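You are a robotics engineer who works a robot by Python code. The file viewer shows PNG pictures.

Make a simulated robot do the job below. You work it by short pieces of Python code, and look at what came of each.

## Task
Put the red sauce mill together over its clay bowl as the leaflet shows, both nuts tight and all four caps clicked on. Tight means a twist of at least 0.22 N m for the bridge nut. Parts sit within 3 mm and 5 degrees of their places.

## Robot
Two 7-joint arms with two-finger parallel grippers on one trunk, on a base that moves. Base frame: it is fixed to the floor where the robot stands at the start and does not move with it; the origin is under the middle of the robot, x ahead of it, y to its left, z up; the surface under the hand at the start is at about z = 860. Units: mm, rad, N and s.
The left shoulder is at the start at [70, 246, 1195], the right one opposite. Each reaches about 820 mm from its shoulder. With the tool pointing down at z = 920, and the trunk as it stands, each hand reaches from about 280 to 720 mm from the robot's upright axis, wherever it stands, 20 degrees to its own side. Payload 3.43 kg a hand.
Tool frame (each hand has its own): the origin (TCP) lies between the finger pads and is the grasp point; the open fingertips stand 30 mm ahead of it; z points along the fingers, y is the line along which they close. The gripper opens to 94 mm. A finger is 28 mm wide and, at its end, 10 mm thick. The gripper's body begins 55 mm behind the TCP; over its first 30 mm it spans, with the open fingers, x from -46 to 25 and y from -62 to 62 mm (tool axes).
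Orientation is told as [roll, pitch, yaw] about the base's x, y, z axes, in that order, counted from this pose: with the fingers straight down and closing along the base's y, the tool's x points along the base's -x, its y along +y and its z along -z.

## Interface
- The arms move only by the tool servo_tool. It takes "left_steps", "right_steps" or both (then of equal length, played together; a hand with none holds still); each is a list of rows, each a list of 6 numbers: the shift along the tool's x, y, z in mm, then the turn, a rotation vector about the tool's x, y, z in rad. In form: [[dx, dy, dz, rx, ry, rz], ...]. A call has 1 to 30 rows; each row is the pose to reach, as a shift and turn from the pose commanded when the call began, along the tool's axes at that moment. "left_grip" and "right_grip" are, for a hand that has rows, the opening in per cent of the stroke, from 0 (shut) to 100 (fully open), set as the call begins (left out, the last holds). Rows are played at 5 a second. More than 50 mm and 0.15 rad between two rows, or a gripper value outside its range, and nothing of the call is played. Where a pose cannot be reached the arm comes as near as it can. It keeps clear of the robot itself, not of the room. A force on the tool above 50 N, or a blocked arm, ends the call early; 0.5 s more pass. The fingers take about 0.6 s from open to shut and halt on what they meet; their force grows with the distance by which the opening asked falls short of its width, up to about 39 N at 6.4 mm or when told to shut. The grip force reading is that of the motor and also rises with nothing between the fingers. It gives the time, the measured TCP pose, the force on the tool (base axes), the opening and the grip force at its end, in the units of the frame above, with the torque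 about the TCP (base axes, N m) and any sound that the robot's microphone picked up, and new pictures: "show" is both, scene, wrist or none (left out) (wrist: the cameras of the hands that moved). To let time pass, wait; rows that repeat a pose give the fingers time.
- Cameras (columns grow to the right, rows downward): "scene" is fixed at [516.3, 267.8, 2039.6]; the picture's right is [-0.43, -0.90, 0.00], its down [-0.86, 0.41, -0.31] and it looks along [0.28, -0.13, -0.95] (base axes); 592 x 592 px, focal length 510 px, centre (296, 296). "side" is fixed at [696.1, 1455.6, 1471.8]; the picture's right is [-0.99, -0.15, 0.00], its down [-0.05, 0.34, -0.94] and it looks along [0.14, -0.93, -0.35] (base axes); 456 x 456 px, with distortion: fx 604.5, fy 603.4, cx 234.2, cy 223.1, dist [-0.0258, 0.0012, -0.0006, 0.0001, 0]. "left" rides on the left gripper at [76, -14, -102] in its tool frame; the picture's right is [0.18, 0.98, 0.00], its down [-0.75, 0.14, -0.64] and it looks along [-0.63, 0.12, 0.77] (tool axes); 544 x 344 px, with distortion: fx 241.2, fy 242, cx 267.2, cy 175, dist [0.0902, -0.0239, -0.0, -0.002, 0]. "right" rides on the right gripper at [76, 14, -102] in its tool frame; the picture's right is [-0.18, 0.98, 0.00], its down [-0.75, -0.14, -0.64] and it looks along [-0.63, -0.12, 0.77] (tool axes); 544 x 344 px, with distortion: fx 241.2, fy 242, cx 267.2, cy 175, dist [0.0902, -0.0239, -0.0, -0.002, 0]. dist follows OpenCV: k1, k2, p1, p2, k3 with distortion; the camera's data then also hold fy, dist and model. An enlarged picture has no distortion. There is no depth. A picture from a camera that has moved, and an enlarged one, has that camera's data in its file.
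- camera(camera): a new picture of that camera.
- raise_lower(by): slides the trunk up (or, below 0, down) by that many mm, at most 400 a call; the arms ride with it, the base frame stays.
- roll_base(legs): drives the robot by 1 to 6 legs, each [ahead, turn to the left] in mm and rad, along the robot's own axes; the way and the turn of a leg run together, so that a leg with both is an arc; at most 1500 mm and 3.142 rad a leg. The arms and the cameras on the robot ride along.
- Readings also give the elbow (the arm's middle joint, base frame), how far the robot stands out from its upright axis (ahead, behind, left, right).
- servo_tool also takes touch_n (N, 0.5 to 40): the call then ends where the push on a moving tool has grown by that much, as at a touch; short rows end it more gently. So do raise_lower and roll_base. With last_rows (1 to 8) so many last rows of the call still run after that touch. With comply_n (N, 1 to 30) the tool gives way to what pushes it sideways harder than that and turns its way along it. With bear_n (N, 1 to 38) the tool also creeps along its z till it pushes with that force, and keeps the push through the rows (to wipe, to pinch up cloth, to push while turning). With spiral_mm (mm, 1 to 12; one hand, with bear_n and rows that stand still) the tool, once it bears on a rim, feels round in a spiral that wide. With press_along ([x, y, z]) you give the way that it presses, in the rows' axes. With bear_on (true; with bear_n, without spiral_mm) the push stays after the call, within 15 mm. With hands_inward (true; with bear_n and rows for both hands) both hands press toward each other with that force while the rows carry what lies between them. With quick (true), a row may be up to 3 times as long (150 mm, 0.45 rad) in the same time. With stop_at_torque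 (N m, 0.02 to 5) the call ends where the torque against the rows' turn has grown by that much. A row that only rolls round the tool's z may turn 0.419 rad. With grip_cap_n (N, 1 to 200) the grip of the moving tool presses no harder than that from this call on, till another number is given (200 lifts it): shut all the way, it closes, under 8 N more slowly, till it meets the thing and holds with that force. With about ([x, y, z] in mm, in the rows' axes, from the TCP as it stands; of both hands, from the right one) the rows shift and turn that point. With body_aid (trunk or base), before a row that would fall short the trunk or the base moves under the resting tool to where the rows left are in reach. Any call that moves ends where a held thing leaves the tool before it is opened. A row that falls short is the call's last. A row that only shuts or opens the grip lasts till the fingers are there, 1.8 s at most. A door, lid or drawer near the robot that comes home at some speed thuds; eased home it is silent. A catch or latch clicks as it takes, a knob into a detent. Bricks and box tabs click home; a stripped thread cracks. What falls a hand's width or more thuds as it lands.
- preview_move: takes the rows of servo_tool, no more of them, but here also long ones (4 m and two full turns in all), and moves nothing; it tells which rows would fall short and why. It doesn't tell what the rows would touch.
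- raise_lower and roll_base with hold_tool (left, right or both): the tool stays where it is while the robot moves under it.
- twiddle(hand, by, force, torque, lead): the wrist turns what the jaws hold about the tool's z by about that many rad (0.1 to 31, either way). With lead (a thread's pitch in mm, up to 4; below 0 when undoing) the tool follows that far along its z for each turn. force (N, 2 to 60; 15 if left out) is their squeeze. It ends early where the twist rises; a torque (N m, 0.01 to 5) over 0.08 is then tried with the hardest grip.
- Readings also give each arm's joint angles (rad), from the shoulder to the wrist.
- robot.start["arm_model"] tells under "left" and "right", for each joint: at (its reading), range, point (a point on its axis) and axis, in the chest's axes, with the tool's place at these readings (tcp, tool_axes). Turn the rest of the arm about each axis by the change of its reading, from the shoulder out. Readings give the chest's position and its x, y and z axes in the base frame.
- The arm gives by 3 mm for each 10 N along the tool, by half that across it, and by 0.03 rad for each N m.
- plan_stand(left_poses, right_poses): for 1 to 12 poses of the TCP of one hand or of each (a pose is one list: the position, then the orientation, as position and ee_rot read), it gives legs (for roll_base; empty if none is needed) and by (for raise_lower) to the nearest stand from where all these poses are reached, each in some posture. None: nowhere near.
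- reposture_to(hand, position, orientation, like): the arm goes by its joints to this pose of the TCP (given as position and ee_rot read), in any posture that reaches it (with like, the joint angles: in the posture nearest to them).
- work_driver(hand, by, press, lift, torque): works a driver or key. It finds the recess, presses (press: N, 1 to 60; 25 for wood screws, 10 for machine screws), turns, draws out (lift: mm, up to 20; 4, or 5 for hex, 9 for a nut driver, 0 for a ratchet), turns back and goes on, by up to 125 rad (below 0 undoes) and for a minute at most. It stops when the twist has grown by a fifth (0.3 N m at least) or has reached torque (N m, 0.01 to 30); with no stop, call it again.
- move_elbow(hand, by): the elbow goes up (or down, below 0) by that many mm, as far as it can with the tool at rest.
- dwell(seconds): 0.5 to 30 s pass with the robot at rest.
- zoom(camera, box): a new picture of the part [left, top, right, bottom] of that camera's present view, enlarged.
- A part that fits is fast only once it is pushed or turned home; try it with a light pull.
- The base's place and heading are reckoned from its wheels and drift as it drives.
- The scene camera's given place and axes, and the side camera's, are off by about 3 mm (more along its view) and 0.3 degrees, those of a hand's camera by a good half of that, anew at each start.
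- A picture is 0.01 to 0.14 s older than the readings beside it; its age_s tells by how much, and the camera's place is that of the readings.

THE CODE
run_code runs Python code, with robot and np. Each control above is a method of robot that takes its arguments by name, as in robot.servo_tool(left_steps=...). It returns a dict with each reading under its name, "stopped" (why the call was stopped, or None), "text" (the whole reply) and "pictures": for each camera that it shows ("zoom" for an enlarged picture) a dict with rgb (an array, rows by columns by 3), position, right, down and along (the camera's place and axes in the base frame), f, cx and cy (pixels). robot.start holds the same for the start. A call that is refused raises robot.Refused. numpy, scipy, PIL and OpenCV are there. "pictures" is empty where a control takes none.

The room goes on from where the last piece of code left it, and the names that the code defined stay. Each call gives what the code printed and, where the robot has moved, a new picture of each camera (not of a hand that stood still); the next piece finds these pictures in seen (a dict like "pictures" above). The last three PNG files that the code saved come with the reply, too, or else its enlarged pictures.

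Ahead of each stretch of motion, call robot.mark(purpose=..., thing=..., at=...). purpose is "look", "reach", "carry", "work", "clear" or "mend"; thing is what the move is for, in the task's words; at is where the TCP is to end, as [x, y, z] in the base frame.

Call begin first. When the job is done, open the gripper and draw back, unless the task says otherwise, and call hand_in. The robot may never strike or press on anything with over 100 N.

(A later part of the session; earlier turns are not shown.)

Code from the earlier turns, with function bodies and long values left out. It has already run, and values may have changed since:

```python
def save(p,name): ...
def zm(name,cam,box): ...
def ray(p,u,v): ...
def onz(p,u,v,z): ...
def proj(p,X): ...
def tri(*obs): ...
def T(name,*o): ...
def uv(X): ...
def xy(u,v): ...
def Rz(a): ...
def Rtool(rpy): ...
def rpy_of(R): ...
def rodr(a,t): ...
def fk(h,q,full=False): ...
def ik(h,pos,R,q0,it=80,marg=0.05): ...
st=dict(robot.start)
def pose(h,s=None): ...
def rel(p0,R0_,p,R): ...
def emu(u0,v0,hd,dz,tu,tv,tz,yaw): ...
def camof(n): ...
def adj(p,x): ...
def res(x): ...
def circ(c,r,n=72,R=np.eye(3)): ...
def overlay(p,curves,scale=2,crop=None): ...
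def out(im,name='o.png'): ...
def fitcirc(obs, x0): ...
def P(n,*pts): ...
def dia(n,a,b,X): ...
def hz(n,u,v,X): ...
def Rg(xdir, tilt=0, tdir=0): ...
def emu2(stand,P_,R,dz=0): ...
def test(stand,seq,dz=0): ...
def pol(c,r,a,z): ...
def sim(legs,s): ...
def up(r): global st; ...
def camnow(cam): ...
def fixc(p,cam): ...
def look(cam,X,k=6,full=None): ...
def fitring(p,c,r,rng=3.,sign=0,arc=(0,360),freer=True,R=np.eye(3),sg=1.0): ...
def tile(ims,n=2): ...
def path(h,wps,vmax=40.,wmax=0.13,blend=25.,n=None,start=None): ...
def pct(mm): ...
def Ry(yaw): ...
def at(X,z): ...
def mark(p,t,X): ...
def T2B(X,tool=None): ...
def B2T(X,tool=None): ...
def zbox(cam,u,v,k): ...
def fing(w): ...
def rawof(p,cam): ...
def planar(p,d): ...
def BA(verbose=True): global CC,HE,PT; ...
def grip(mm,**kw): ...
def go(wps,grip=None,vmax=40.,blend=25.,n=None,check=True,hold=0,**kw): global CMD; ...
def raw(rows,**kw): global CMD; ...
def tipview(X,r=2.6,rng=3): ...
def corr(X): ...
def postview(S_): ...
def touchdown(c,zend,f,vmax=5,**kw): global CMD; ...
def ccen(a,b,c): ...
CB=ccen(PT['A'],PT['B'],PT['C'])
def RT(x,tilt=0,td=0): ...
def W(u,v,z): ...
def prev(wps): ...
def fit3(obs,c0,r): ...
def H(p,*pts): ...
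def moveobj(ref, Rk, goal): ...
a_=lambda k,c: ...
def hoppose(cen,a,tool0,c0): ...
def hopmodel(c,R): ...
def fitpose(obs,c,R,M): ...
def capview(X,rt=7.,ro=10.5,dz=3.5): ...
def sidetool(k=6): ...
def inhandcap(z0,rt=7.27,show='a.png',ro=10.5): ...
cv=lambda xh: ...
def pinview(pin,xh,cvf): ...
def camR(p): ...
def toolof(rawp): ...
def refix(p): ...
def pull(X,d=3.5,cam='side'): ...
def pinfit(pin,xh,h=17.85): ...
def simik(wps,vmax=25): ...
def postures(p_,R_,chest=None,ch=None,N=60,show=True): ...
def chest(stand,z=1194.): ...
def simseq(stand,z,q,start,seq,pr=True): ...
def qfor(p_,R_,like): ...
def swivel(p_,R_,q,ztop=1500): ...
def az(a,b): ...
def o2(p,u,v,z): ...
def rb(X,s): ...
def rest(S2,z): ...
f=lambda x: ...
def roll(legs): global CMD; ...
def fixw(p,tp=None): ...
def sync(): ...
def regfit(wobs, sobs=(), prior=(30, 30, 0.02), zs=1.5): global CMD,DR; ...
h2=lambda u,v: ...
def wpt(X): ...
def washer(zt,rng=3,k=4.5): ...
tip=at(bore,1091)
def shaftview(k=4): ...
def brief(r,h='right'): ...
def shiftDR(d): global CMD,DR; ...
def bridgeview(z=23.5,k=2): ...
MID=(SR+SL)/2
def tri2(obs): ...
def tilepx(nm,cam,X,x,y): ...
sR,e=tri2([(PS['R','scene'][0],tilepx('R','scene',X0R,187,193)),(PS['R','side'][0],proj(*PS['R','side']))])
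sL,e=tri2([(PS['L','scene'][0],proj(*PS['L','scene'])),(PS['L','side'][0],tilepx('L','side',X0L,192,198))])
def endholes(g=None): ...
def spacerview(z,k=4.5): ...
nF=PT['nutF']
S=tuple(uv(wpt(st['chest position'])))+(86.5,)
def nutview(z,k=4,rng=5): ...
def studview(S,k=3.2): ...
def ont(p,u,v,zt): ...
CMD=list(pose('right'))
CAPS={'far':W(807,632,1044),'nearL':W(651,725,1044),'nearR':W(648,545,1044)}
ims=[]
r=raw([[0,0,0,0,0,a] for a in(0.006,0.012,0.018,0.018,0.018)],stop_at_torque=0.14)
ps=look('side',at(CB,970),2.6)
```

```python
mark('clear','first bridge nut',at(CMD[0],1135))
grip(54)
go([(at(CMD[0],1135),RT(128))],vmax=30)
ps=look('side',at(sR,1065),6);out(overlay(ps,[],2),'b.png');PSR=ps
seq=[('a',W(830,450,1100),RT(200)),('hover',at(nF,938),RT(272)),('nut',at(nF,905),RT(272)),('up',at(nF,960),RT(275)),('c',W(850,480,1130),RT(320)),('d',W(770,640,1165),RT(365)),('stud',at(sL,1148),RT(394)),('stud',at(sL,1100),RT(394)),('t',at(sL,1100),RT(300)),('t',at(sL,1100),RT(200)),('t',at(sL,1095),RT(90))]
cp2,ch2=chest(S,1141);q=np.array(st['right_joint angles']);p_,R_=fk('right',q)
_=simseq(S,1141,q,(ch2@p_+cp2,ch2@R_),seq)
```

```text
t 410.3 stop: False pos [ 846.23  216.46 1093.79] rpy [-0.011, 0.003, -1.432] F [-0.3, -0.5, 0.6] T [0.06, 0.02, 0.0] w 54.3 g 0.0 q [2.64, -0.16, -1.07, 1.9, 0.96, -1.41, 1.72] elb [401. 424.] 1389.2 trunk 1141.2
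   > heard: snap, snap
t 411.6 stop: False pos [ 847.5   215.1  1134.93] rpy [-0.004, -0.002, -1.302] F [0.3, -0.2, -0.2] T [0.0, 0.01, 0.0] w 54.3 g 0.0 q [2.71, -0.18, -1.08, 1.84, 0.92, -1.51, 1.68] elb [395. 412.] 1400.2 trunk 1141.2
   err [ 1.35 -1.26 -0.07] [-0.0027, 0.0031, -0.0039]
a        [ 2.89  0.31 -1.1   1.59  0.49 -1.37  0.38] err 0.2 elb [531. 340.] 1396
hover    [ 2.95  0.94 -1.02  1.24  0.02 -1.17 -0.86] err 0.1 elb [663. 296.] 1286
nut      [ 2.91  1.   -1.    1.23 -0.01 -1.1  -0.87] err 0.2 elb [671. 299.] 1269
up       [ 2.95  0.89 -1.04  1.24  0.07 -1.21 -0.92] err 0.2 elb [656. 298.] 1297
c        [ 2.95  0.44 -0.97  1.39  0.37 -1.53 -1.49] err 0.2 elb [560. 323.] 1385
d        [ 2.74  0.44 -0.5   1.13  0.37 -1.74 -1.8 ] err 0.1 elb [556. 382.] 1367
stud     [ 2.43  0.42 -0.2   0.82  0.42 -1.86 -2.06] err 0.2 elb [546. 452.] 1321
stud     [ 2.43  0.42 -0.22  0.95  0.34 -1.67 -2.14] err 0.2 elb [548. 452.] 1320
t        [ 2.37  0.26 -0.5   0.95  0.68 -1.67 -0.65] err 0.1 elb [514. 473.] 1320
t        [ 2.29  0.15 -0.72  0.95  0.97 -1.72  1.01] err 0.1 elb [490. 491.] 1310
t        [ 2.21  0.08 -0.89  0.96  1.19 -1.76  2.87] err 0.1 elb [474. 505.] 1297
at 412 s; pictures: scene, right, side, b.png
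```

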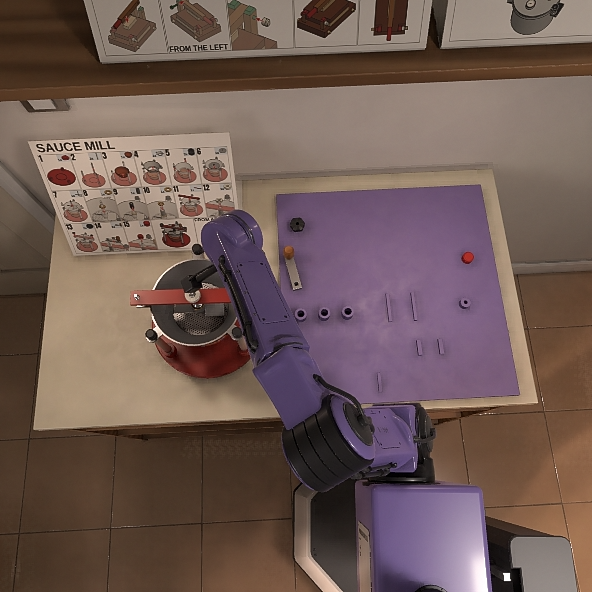

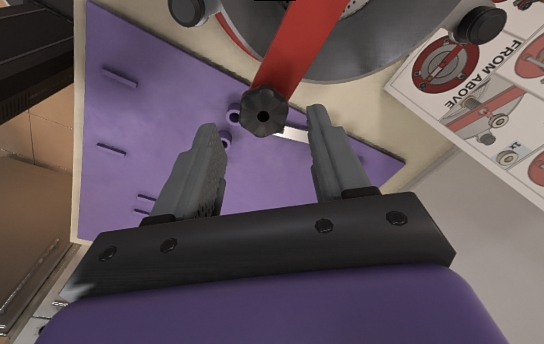

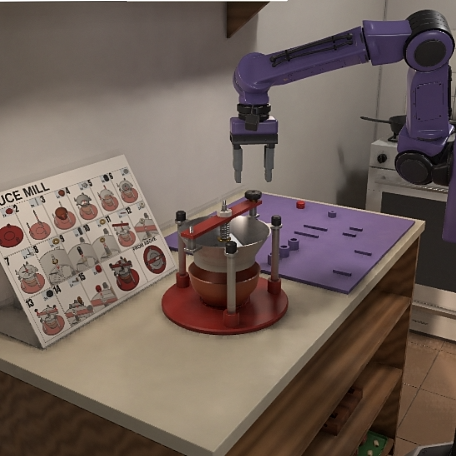

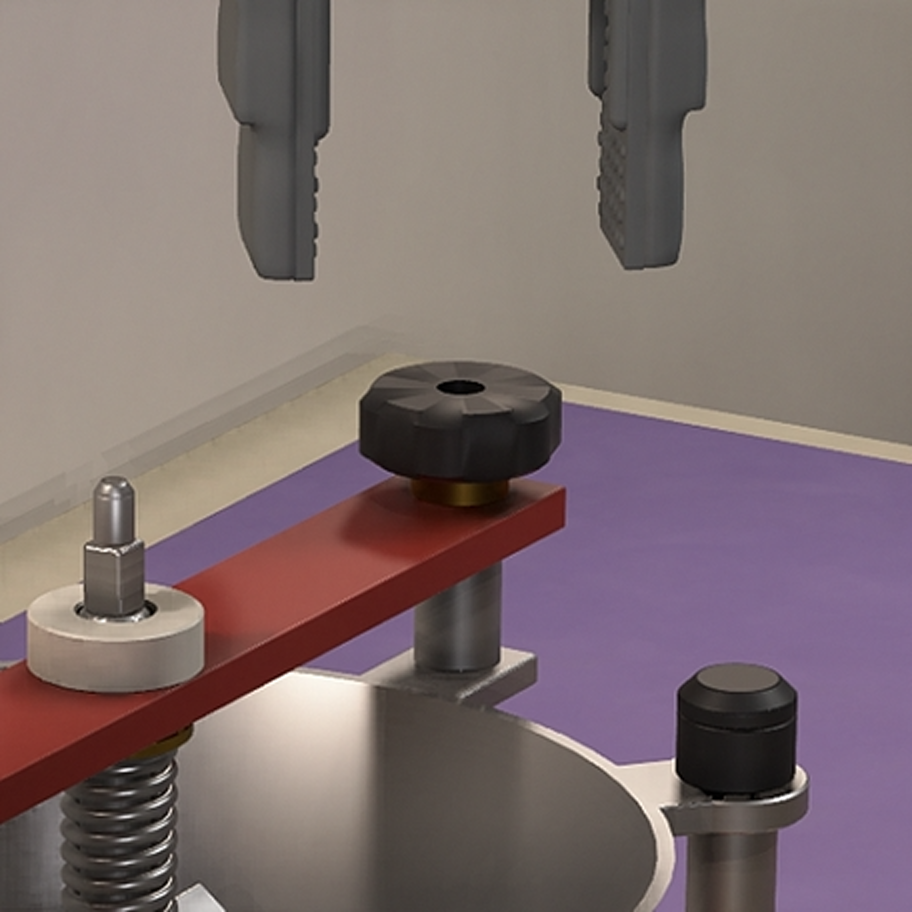

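```python
mark('reach','second bridge nut',at(nF,906))
go([(W(830,450,1100),RT(195)),(W(925,415,1000),RT(255)),(at(nF,938),RT(272))],vmax=38)
c=nutview(pose('right')[0][2]-2-887.3)
ps,cs=sidetool(6);out(overlay(ps,cs+[circ(at(nF,887.3),4.4,12)],2),'b.png')
```

```text
t 416.6 stop: False pos [1021.76   22.23  939.  ] rpy [-0.002, -0.0, 1.215] F [-0.3, 0.4, 0.5] T [-0.01, 0.03, -0.01] w 54.3 g 0.1 q [2.69, 0.84, -1.07, 1.24, 0.39, -1.14, -1.07] elb [650. 355.] 1290.3 trunk 1140.7
   err [ 0.17 -1.94  1.  ] [-0.0005, -0.0022, -0.0008]
hole [-0.39  1.29 49.7 ] 4.34 1.0
at 417 s; pictures: scene, right, side, a.png, b.png
```

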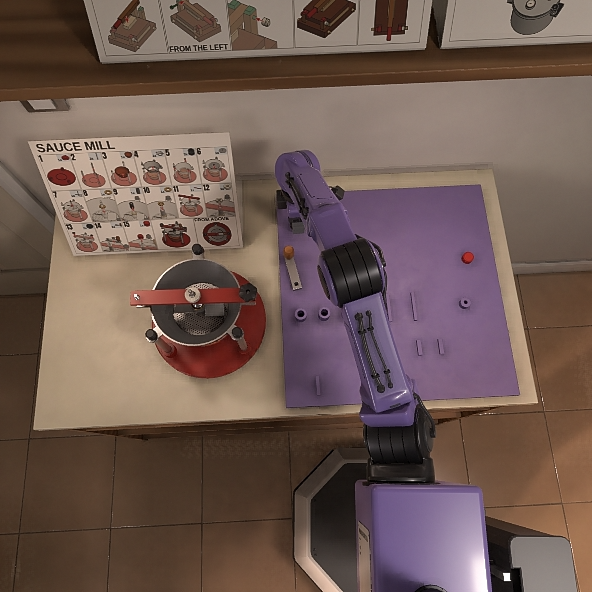

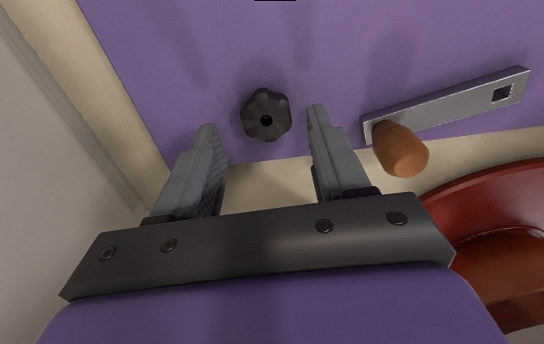

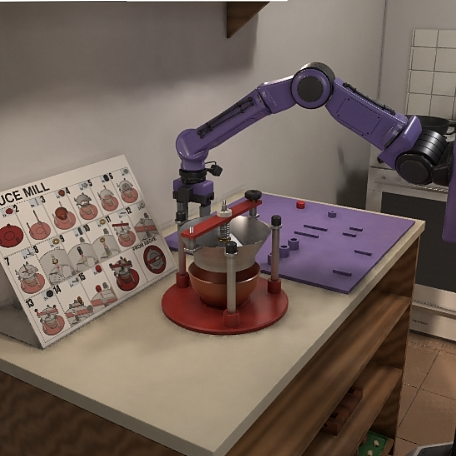

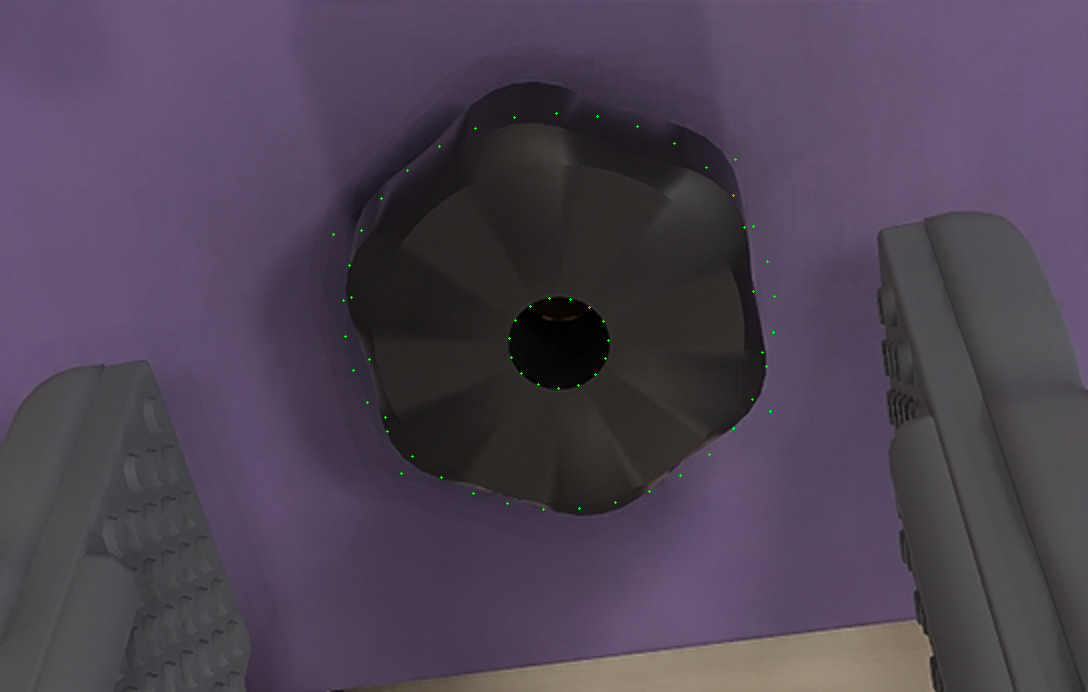

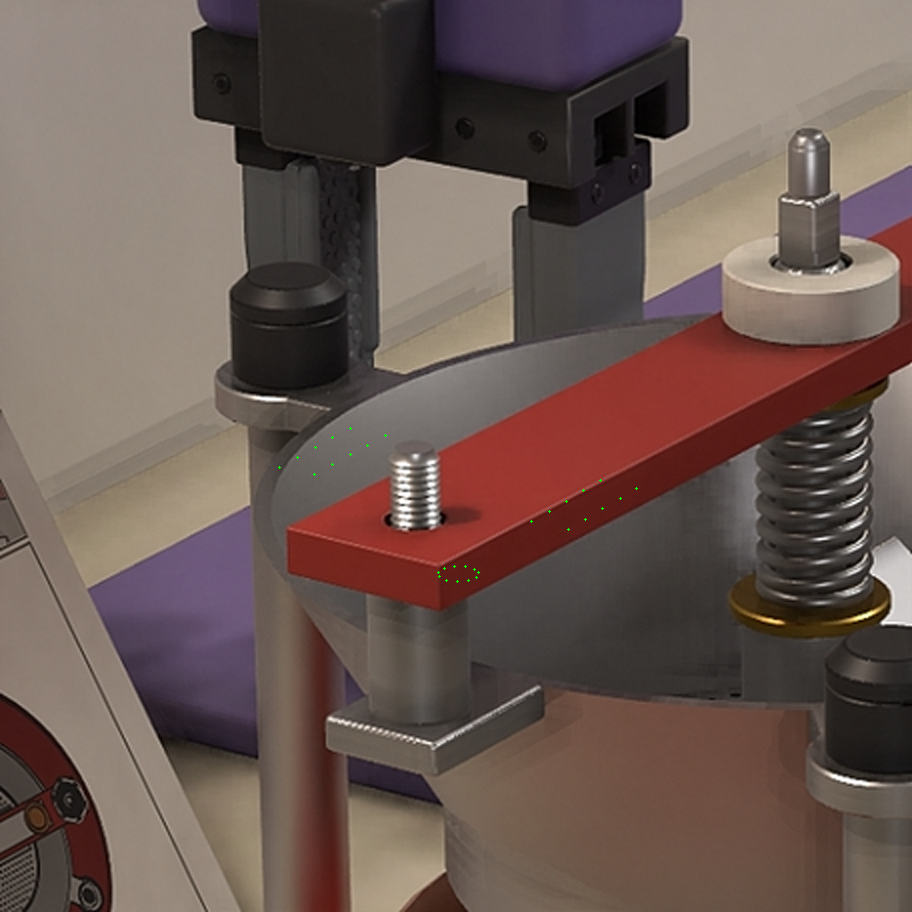

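```python
pcr=look('right',W(815,432,885),2.6);out(overlay(pcr,[],2),'c.png')
go([(at(corr(c),CMD[0][2]-8),None),(at(corr(c),904.5),None)],vmax=12,blend=4)
c=nutview(pose('right')[0][2]-2.3-887.3,rng=3)
```

```text
t 418.0 stop: False pos [1020.26   24.39  905.17] rpy [-0.003, -0.001, 1.213] F [0.4, 0.9, -0.5] T [0.02, -0.02, 0.0] w 54.3 g 0.1 q [2.64, 0.89, -1.02, 1.24, 0.36, -1.07, -1.09] elb [659. 356.] 1275.5 trunk 1140.7
   err [-0.36 -0.58  0.67] [0.0003, -0.0028, -0.0022]
hole [ 1.21 -0.42 15.57] 4.33 1.0
at 418 s; pictures: scene, right, side, c.png, a.png
```

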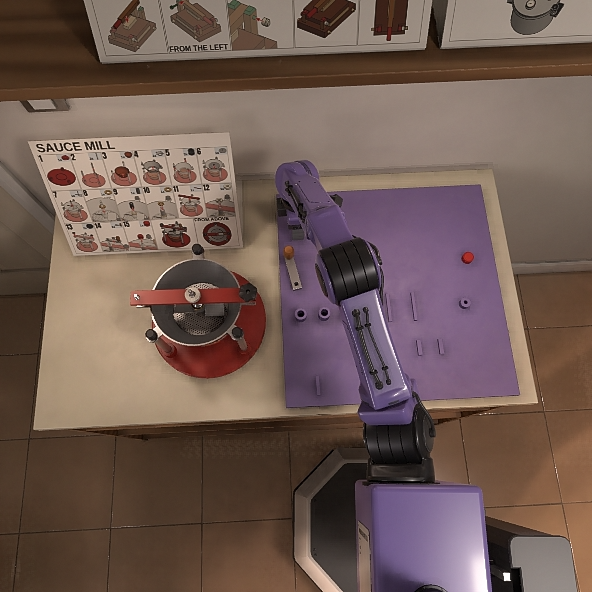

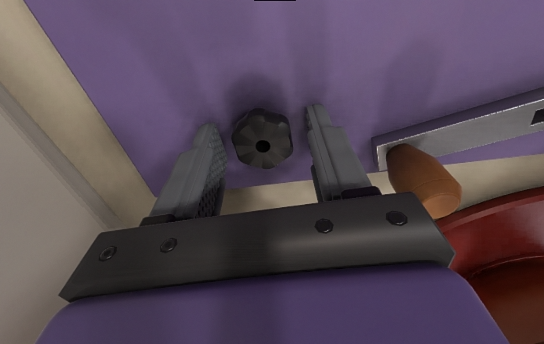

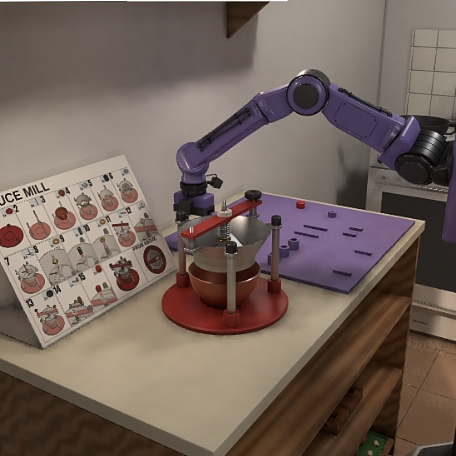

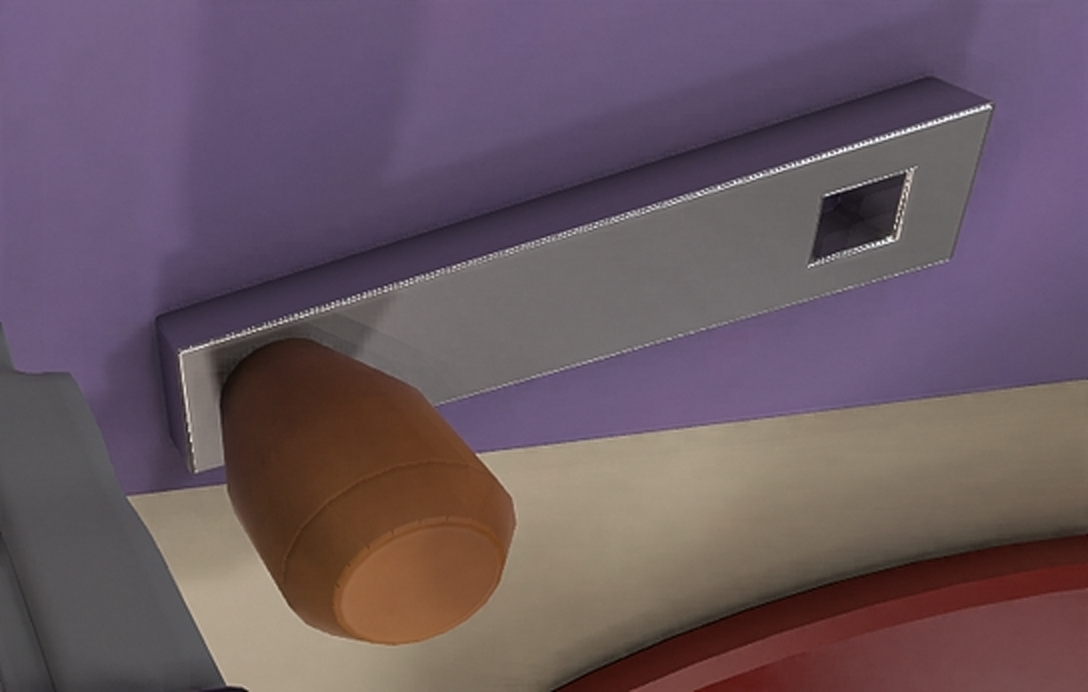

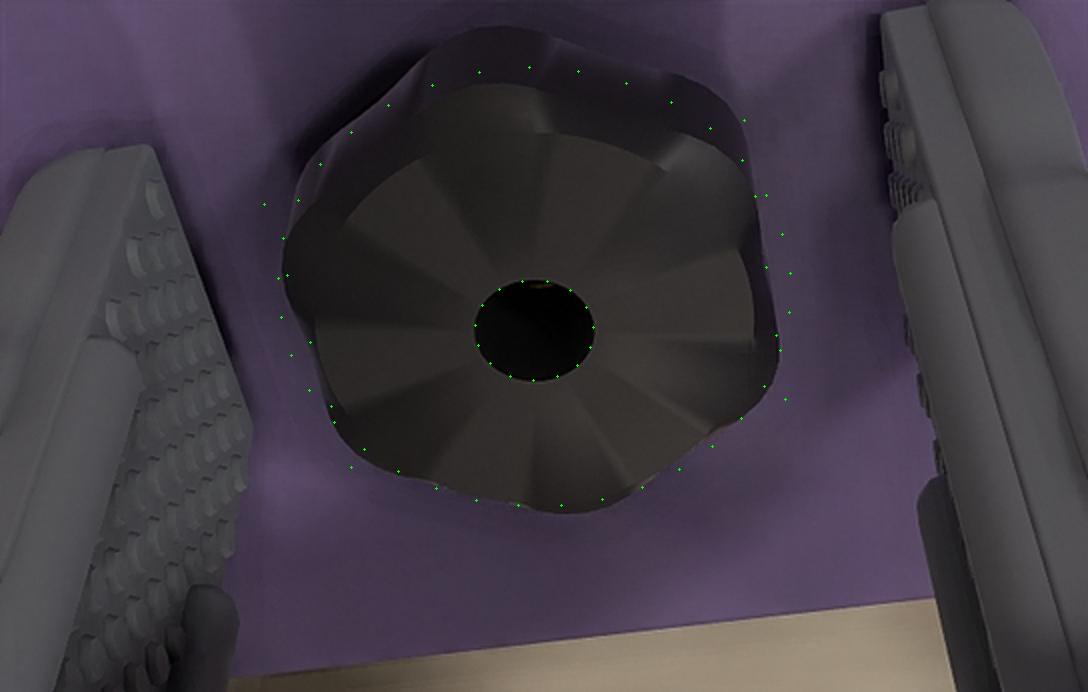

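```python
raw([[1.2,-0.3,0,0,0,0]]*5,right_grip=0,grip_cap_n=20)
c=nutview(15.6,rng=3);NX=B2T(c)
# left stud as it stands now, from the two fixed cameras
ob=[];ims=[]
for cam in('scene','side'):
    p=look(cam,sL,6);cc,rr,s_=fitring(p,sL,3.0,3,0,freer=False);ob.append((p,proj(p,cc)));w=proj(p,cc).astype(int);im=overlay(p,[circ(cc,3,10)],4);ims.append(im[w[1]*4-200:w[1]*4+200,w[0]*4-200:w[0]*4+200])
out(tile(ims),'b.png');X,e=tri2(ob);print(uv(X),X[2],e,uv(sL),uv(onz(ob[0][0],*ob[0][1],1070.5)))
```

```text
t 419.2 stop: False pos [1020.38   21.78  904.99] rpy [-0.001, -0.0, 1.214] F [-0.3, -0.3, 1.6] T [-0.01, 0.02, -0.01] w 36.2 g 18.5 q [2.64, 0.89, -1.03, 1.24, 0.36, -1.07, -1.09] elb [660. 355.] 1273.8 trunk 1140.7
hole [-0.38 -0.04 15.6 ] 4.32 0.98
[705.68 746.86] 1069.3783827602256 [[1.3, 2.3], [-2.5, -1.1]] [706.63 746.68] [706.17 746.99]
at 419 s; pictures: scene, right, side, a.png, b.png
```

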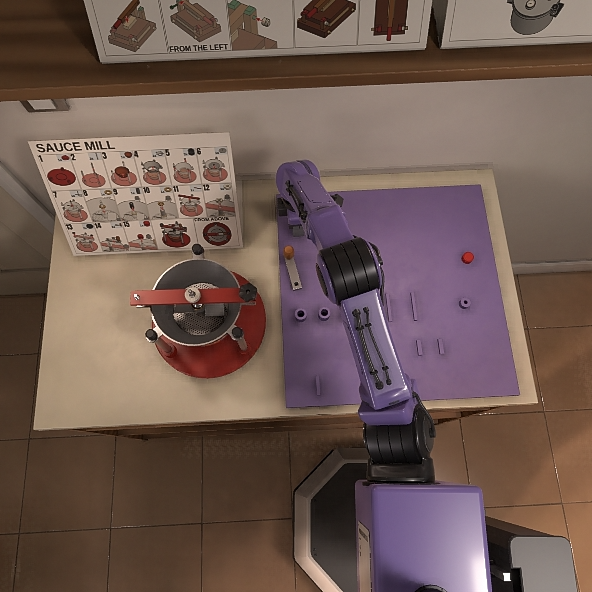

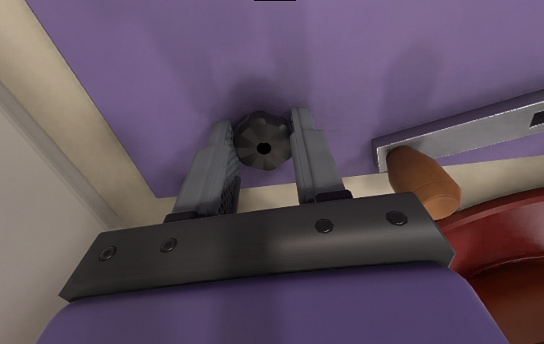

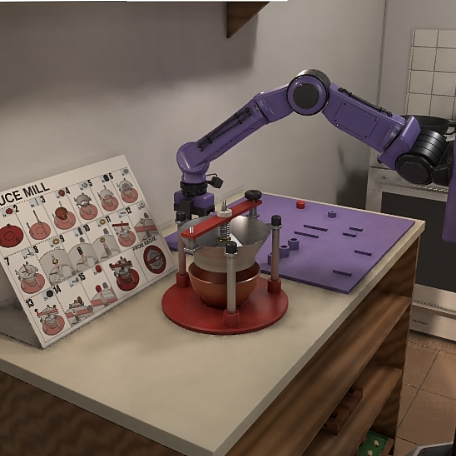

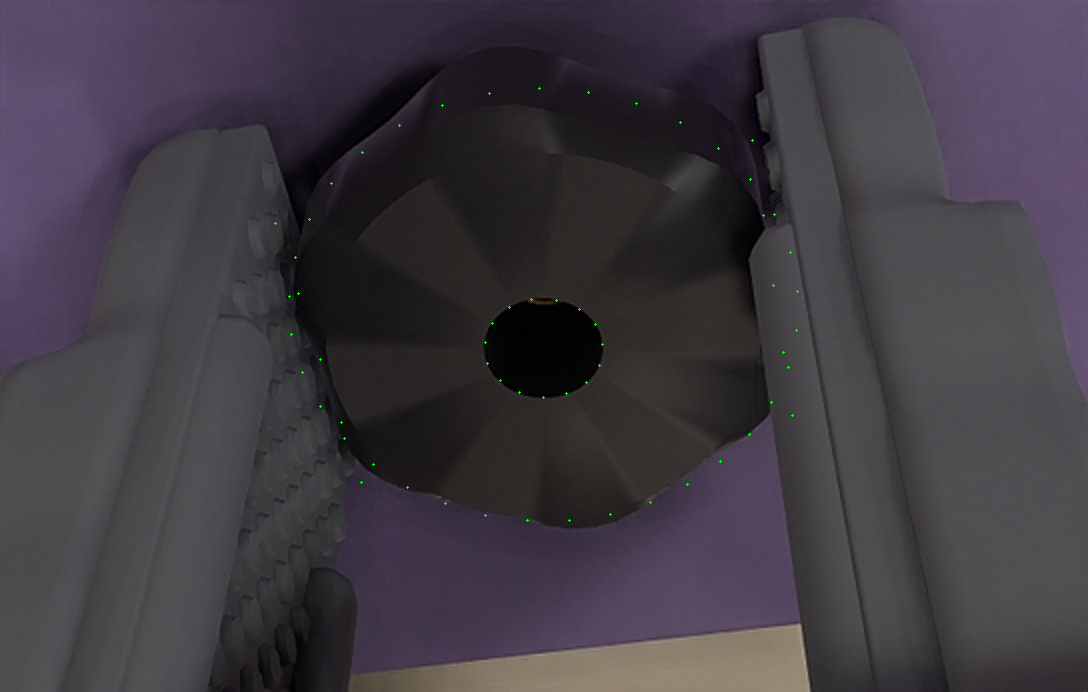

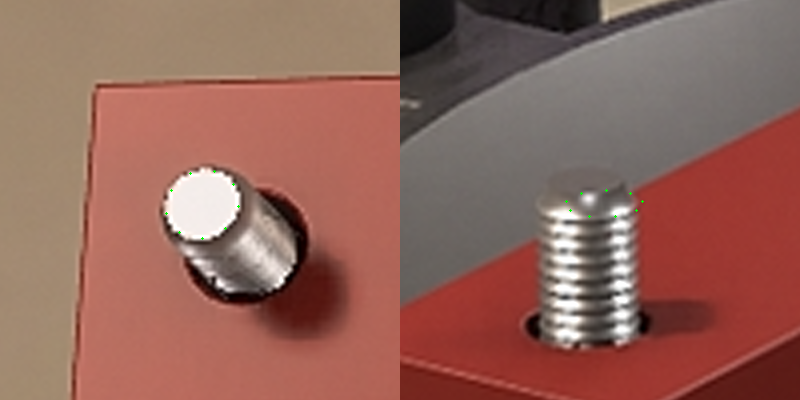

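```python
sL2=W(706.2,747,1070.5)
mark('carry','second bridge nut',at(sL2,1100))
wp=[(at(CMD[0],955),RT(277)),(W(865,450,1115),RT(325)),(W(770,610,1162),RT(378)),(at(sL2,1148),RT(422))]
go(wp,vmax=42)
pw,ps=studview(sL2)
```

```text
t 424.4 stop: False pos [ 936.4   421.02 1146.87] rpy [0.003, -0.001, -2.449] F [0.8, 0.6, -0.5] T [-0.01, -0.02, 0.02] w 36.2 g 18.1 q [2.4, 0.3, -0.44, 0.83, 0.67, -1.84, -2.66] elb [522. 475.] 1326.8 trunk 1141.5
   err [-0.87 -1.19 -1.13] [-0.0031, -0.0013, 0.0005]
at 424 s; pictures: scene, right, side, a.png, c.png
```

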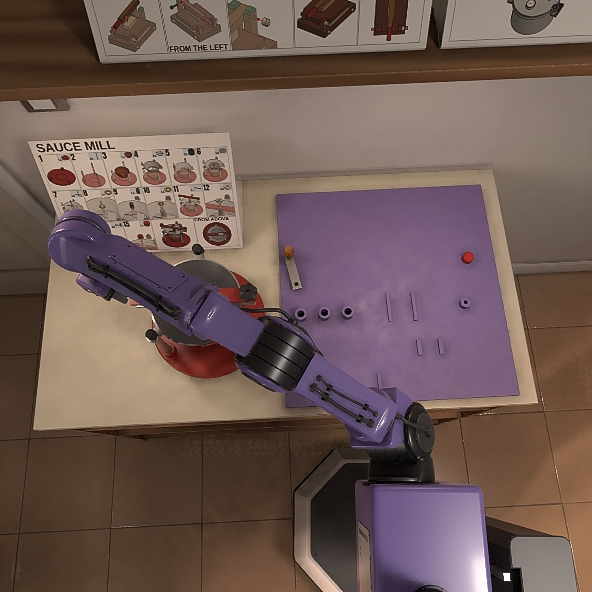

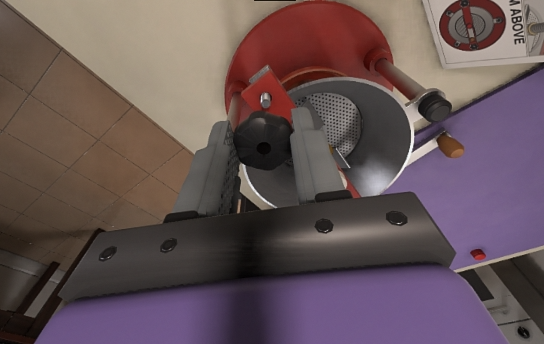

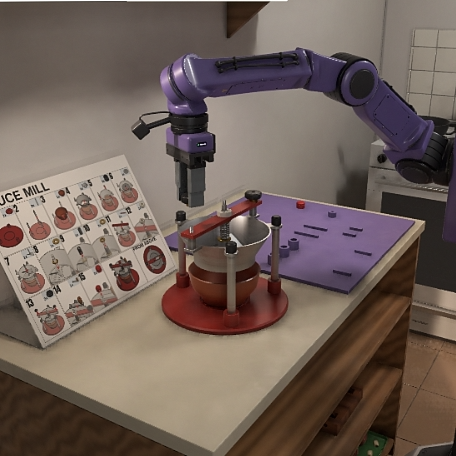

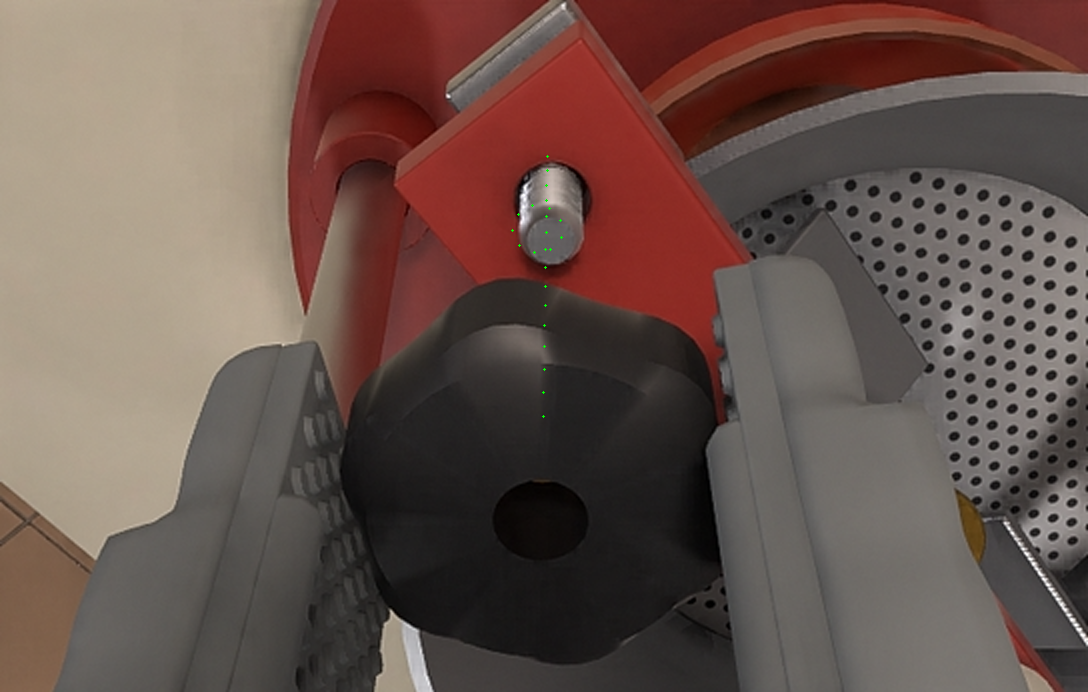

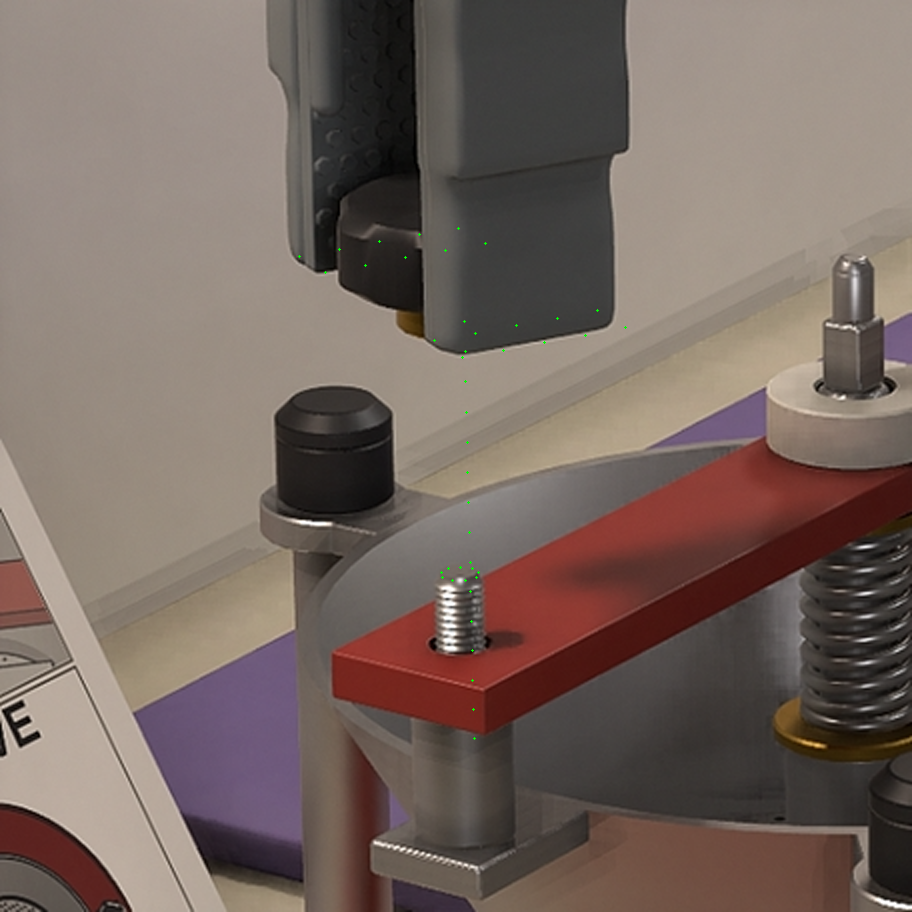

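```python
zt=76.0
s_t=ont(pw,551,240,zt);k1=ont(pw,584,40,zt+12.3);k2=ont(pw,395,184,zt+12.3);print(s_t,k1-s_t,k2-s_t)
D1,D2=k1-s_t,k2-s_t
d=CMD[1]@np.array([s_t[0]-NX[0],s_t[1]-NX[1],0])
go([(at(CMD[0]+d,1113),None)],vmax=14)
pw,ps=studview(sL2)
```

```text
[-0.02  0.8  76.  ] [18.49  7.59 12.3 ] [  5.72 -18.99  12.3 ]
t 425.7 stop: False pos [ 937.8   420.13 1113.81] rpy [0.004, 0.001, -2.448] F [1.7, 0.8, 0.2] T [-0.01, 0.0, 0.02] w 36.2 g 18.2 q [2.39, 0.29, -0.44, 0.93, 0.62, -1.71, -2.73] elb [518. 479.] 1323.4 trunk 1141.5
   err [-0.27 -1.67  0.81] [-0.0022, -0.0031, 0.0013]
at 426 s; pictures: scene, right, side, a.png, c.png
```

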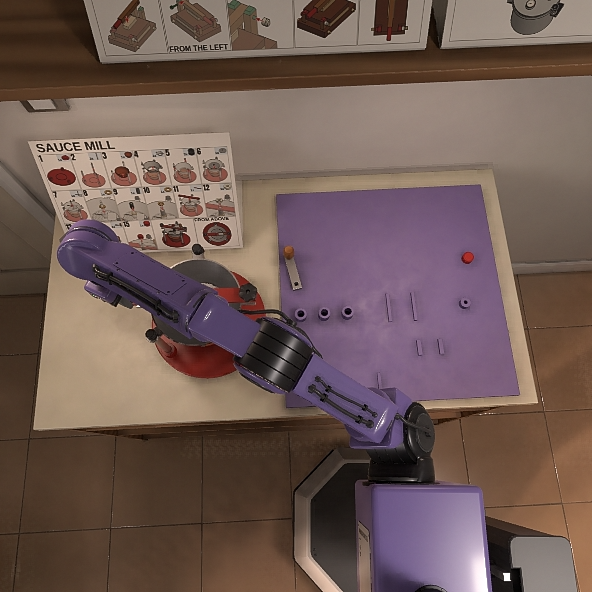

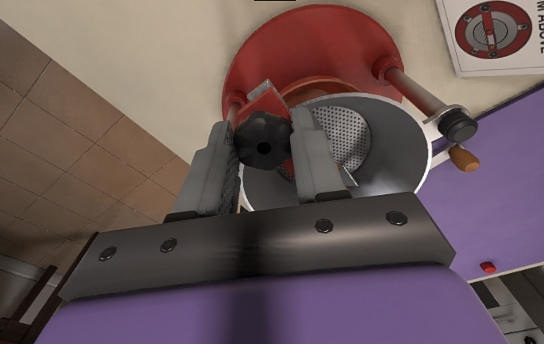

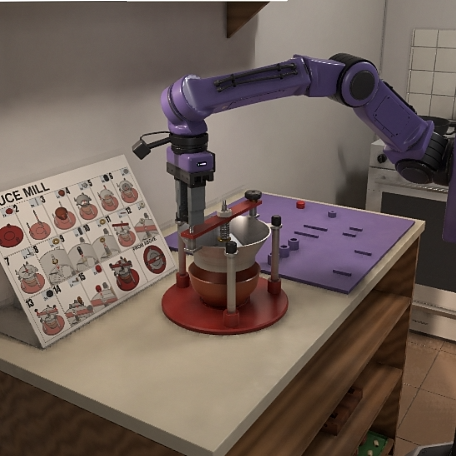

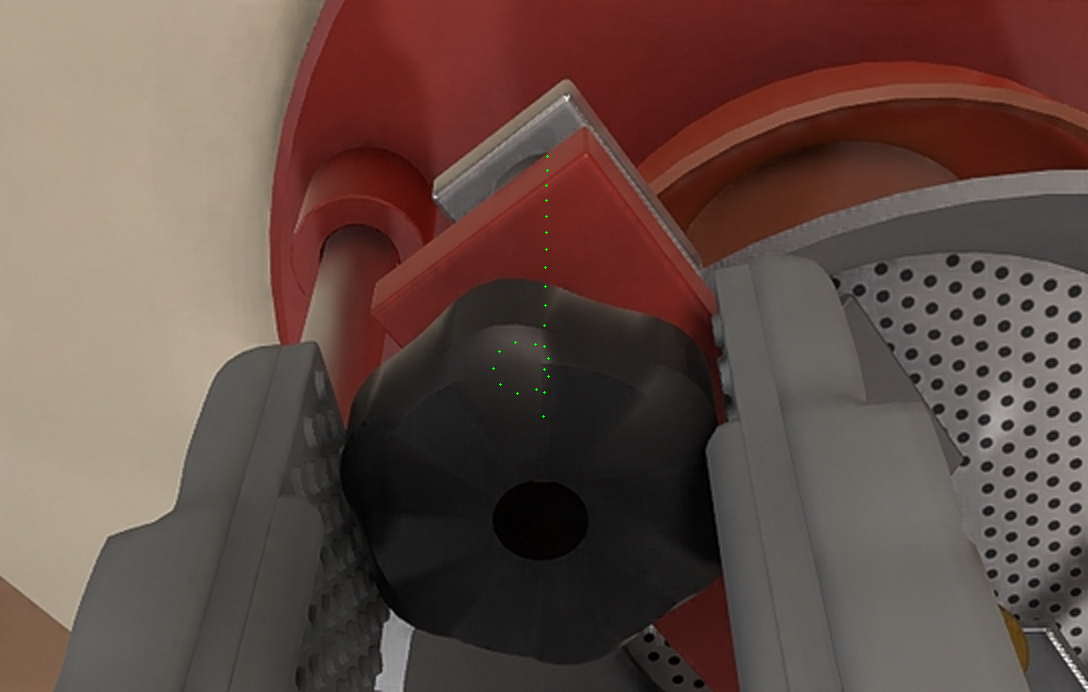

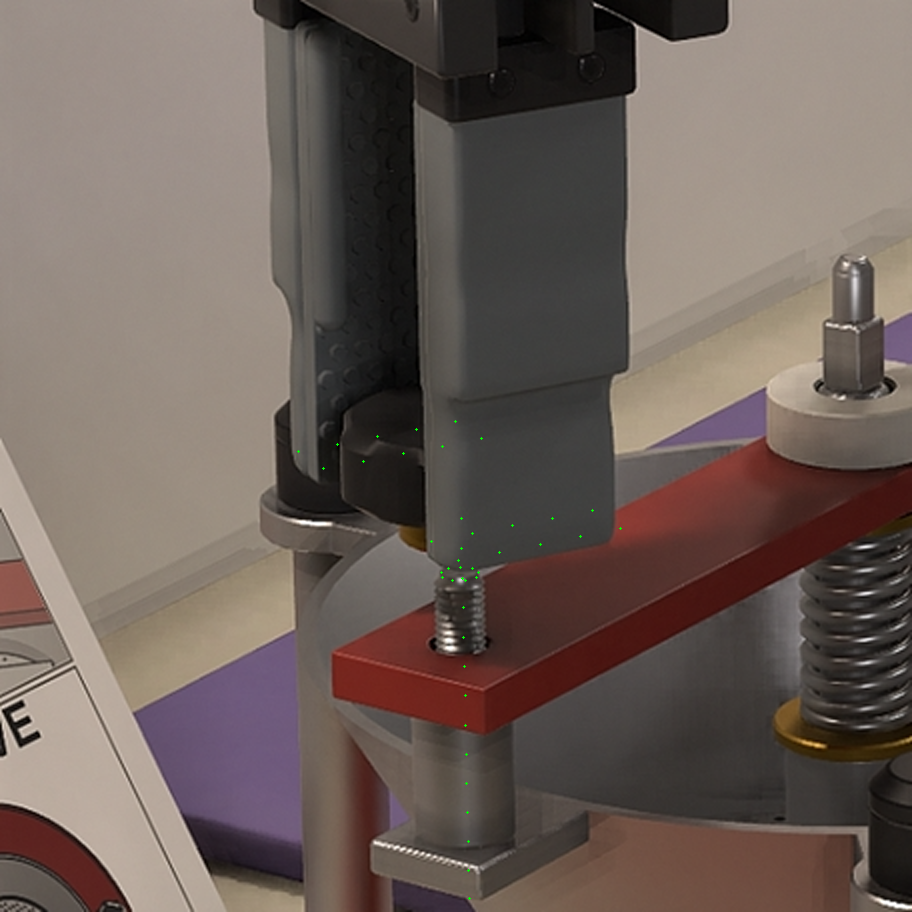

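```python
a=ont(pw,589,152,53.3)-D1;b=ont(pw,372,312,53.3)-D2;print(a,b)
e=(a+b)/2-NX;print(e)
assert np.linalg.norm(e[:2])<1.5
touchdown(CMD[0]+CMD[1]@np.array([e[0]*.7,e[1]*.8,0]),1094,3,vmax=3)
pw,ps=studview(sL2)
```

```text
[-0.27  0.82 41.  ] [-0.4  1.  41. ]
[ 0.05  0.95 25.4 ]
t 427.9 stop: True pos [ 938.98  420.66 1099.47] rpy [0.003, 0.002, -2.449] F [0.4, 0.7, -0.4] T [0.03, 0.01, -0.01] w 36.2 g 18.0 q [2.39, 0.3, -0.44, 0.96, 0.6, -1.66, -2.75] elb [518. 479.] 1323.4 trunk 1141.4
   > stopped in row 8 (right hand): the force on the tool changed by as much as was asked; the commanded pose now lies on the row's line, as far along as the tool got
   (cmd rebased)
at 428 s; pictures: scene, right, side, a.png, c.png
```

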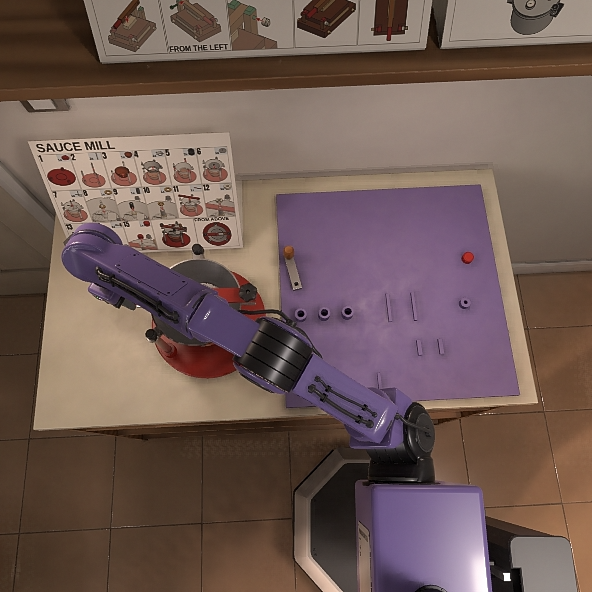

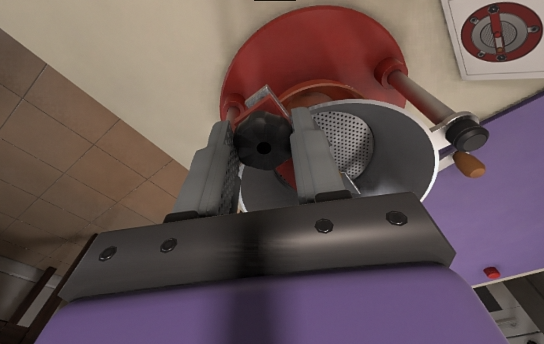

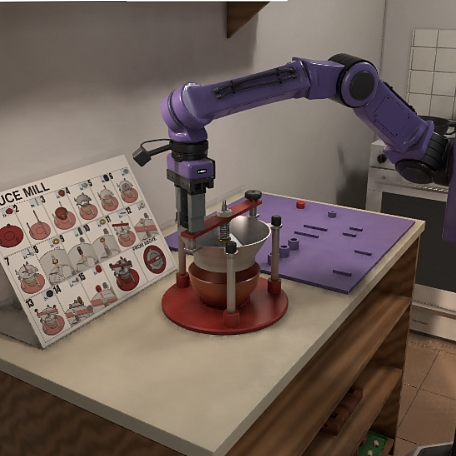

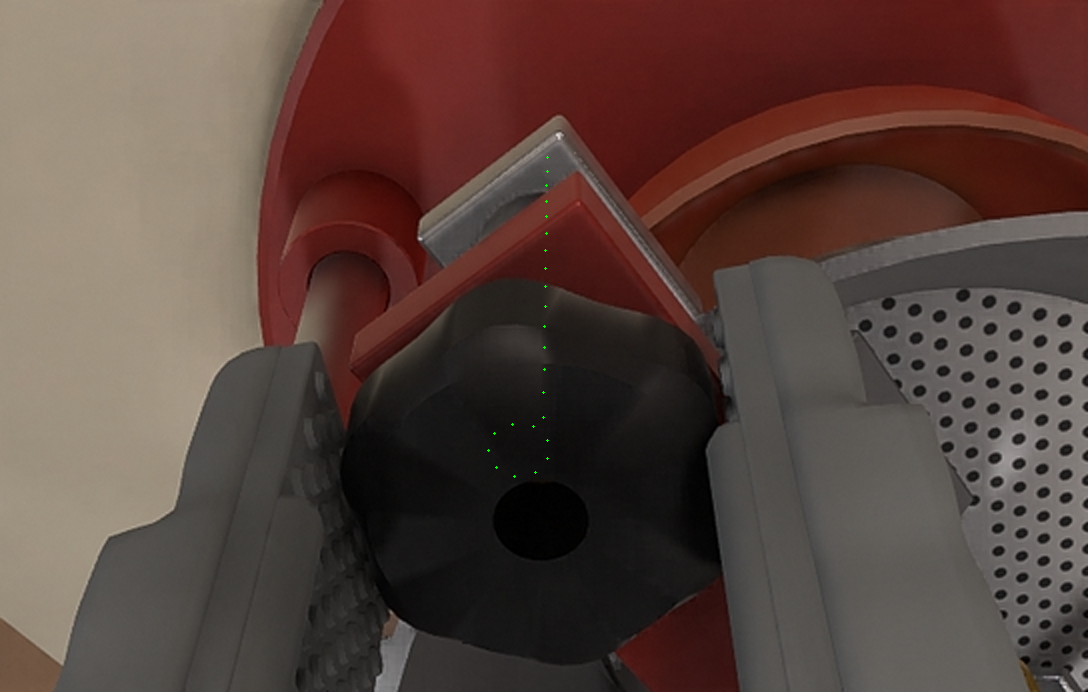

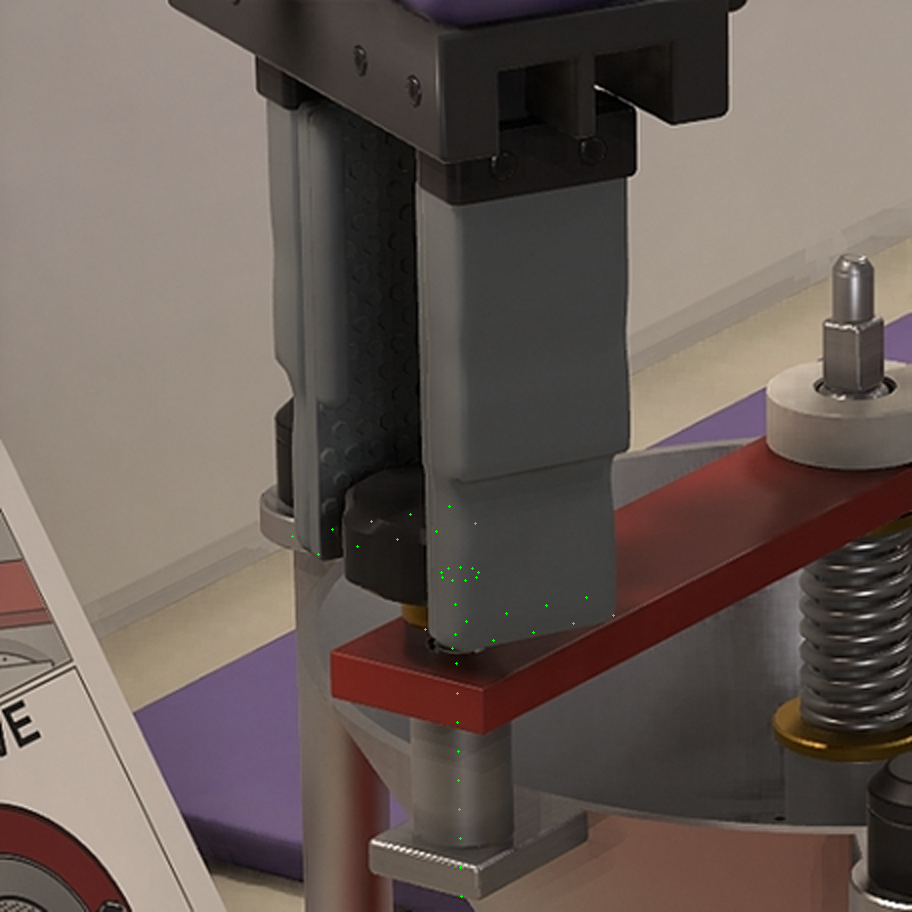

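```python
def roll_rows(a,dz=0.,step=0.38,dz0=0.):
    n=int(np.ceil(abs(a)/step))+2;w=np.ones(n);w[0]=.45;w[-1]=.3;w[-2]=.7;s=np.cumsum(w)/w.sum()
    return [[0,0,dz0+dz*t,0,0,a*t] for t in s]
ST=np.radians(300)
mark('work','second bridge nut',at(CMD[0],1094))
rows=roll_rows(ST,1.04,dz0=0.5)
print(robot.preview_move(right_steps=[[float(x) for x in w] for w in rows])['text'])
r=raw(rows,stop_at_torque=0.15)
pw,ps=studview(sL2)
```

```text
every row is in reach
t 431.7 stop: False pos [ 937.47  420.74 1098.59] rpy [0.001, 0.002, -1.404] F [0.1, 0.8, 3.3] T [-0.01, 0.01, 0.03] w 36.2 g 18.5 q [2.18, 0.06, -0.96, 0.97, 1.28, -1.8, 2.29] elb [466. 519.] 1294.2 trunk 1141.0
   > heard: pop
at 432 s; pictures: scene, right, side, a.png, c.png
```

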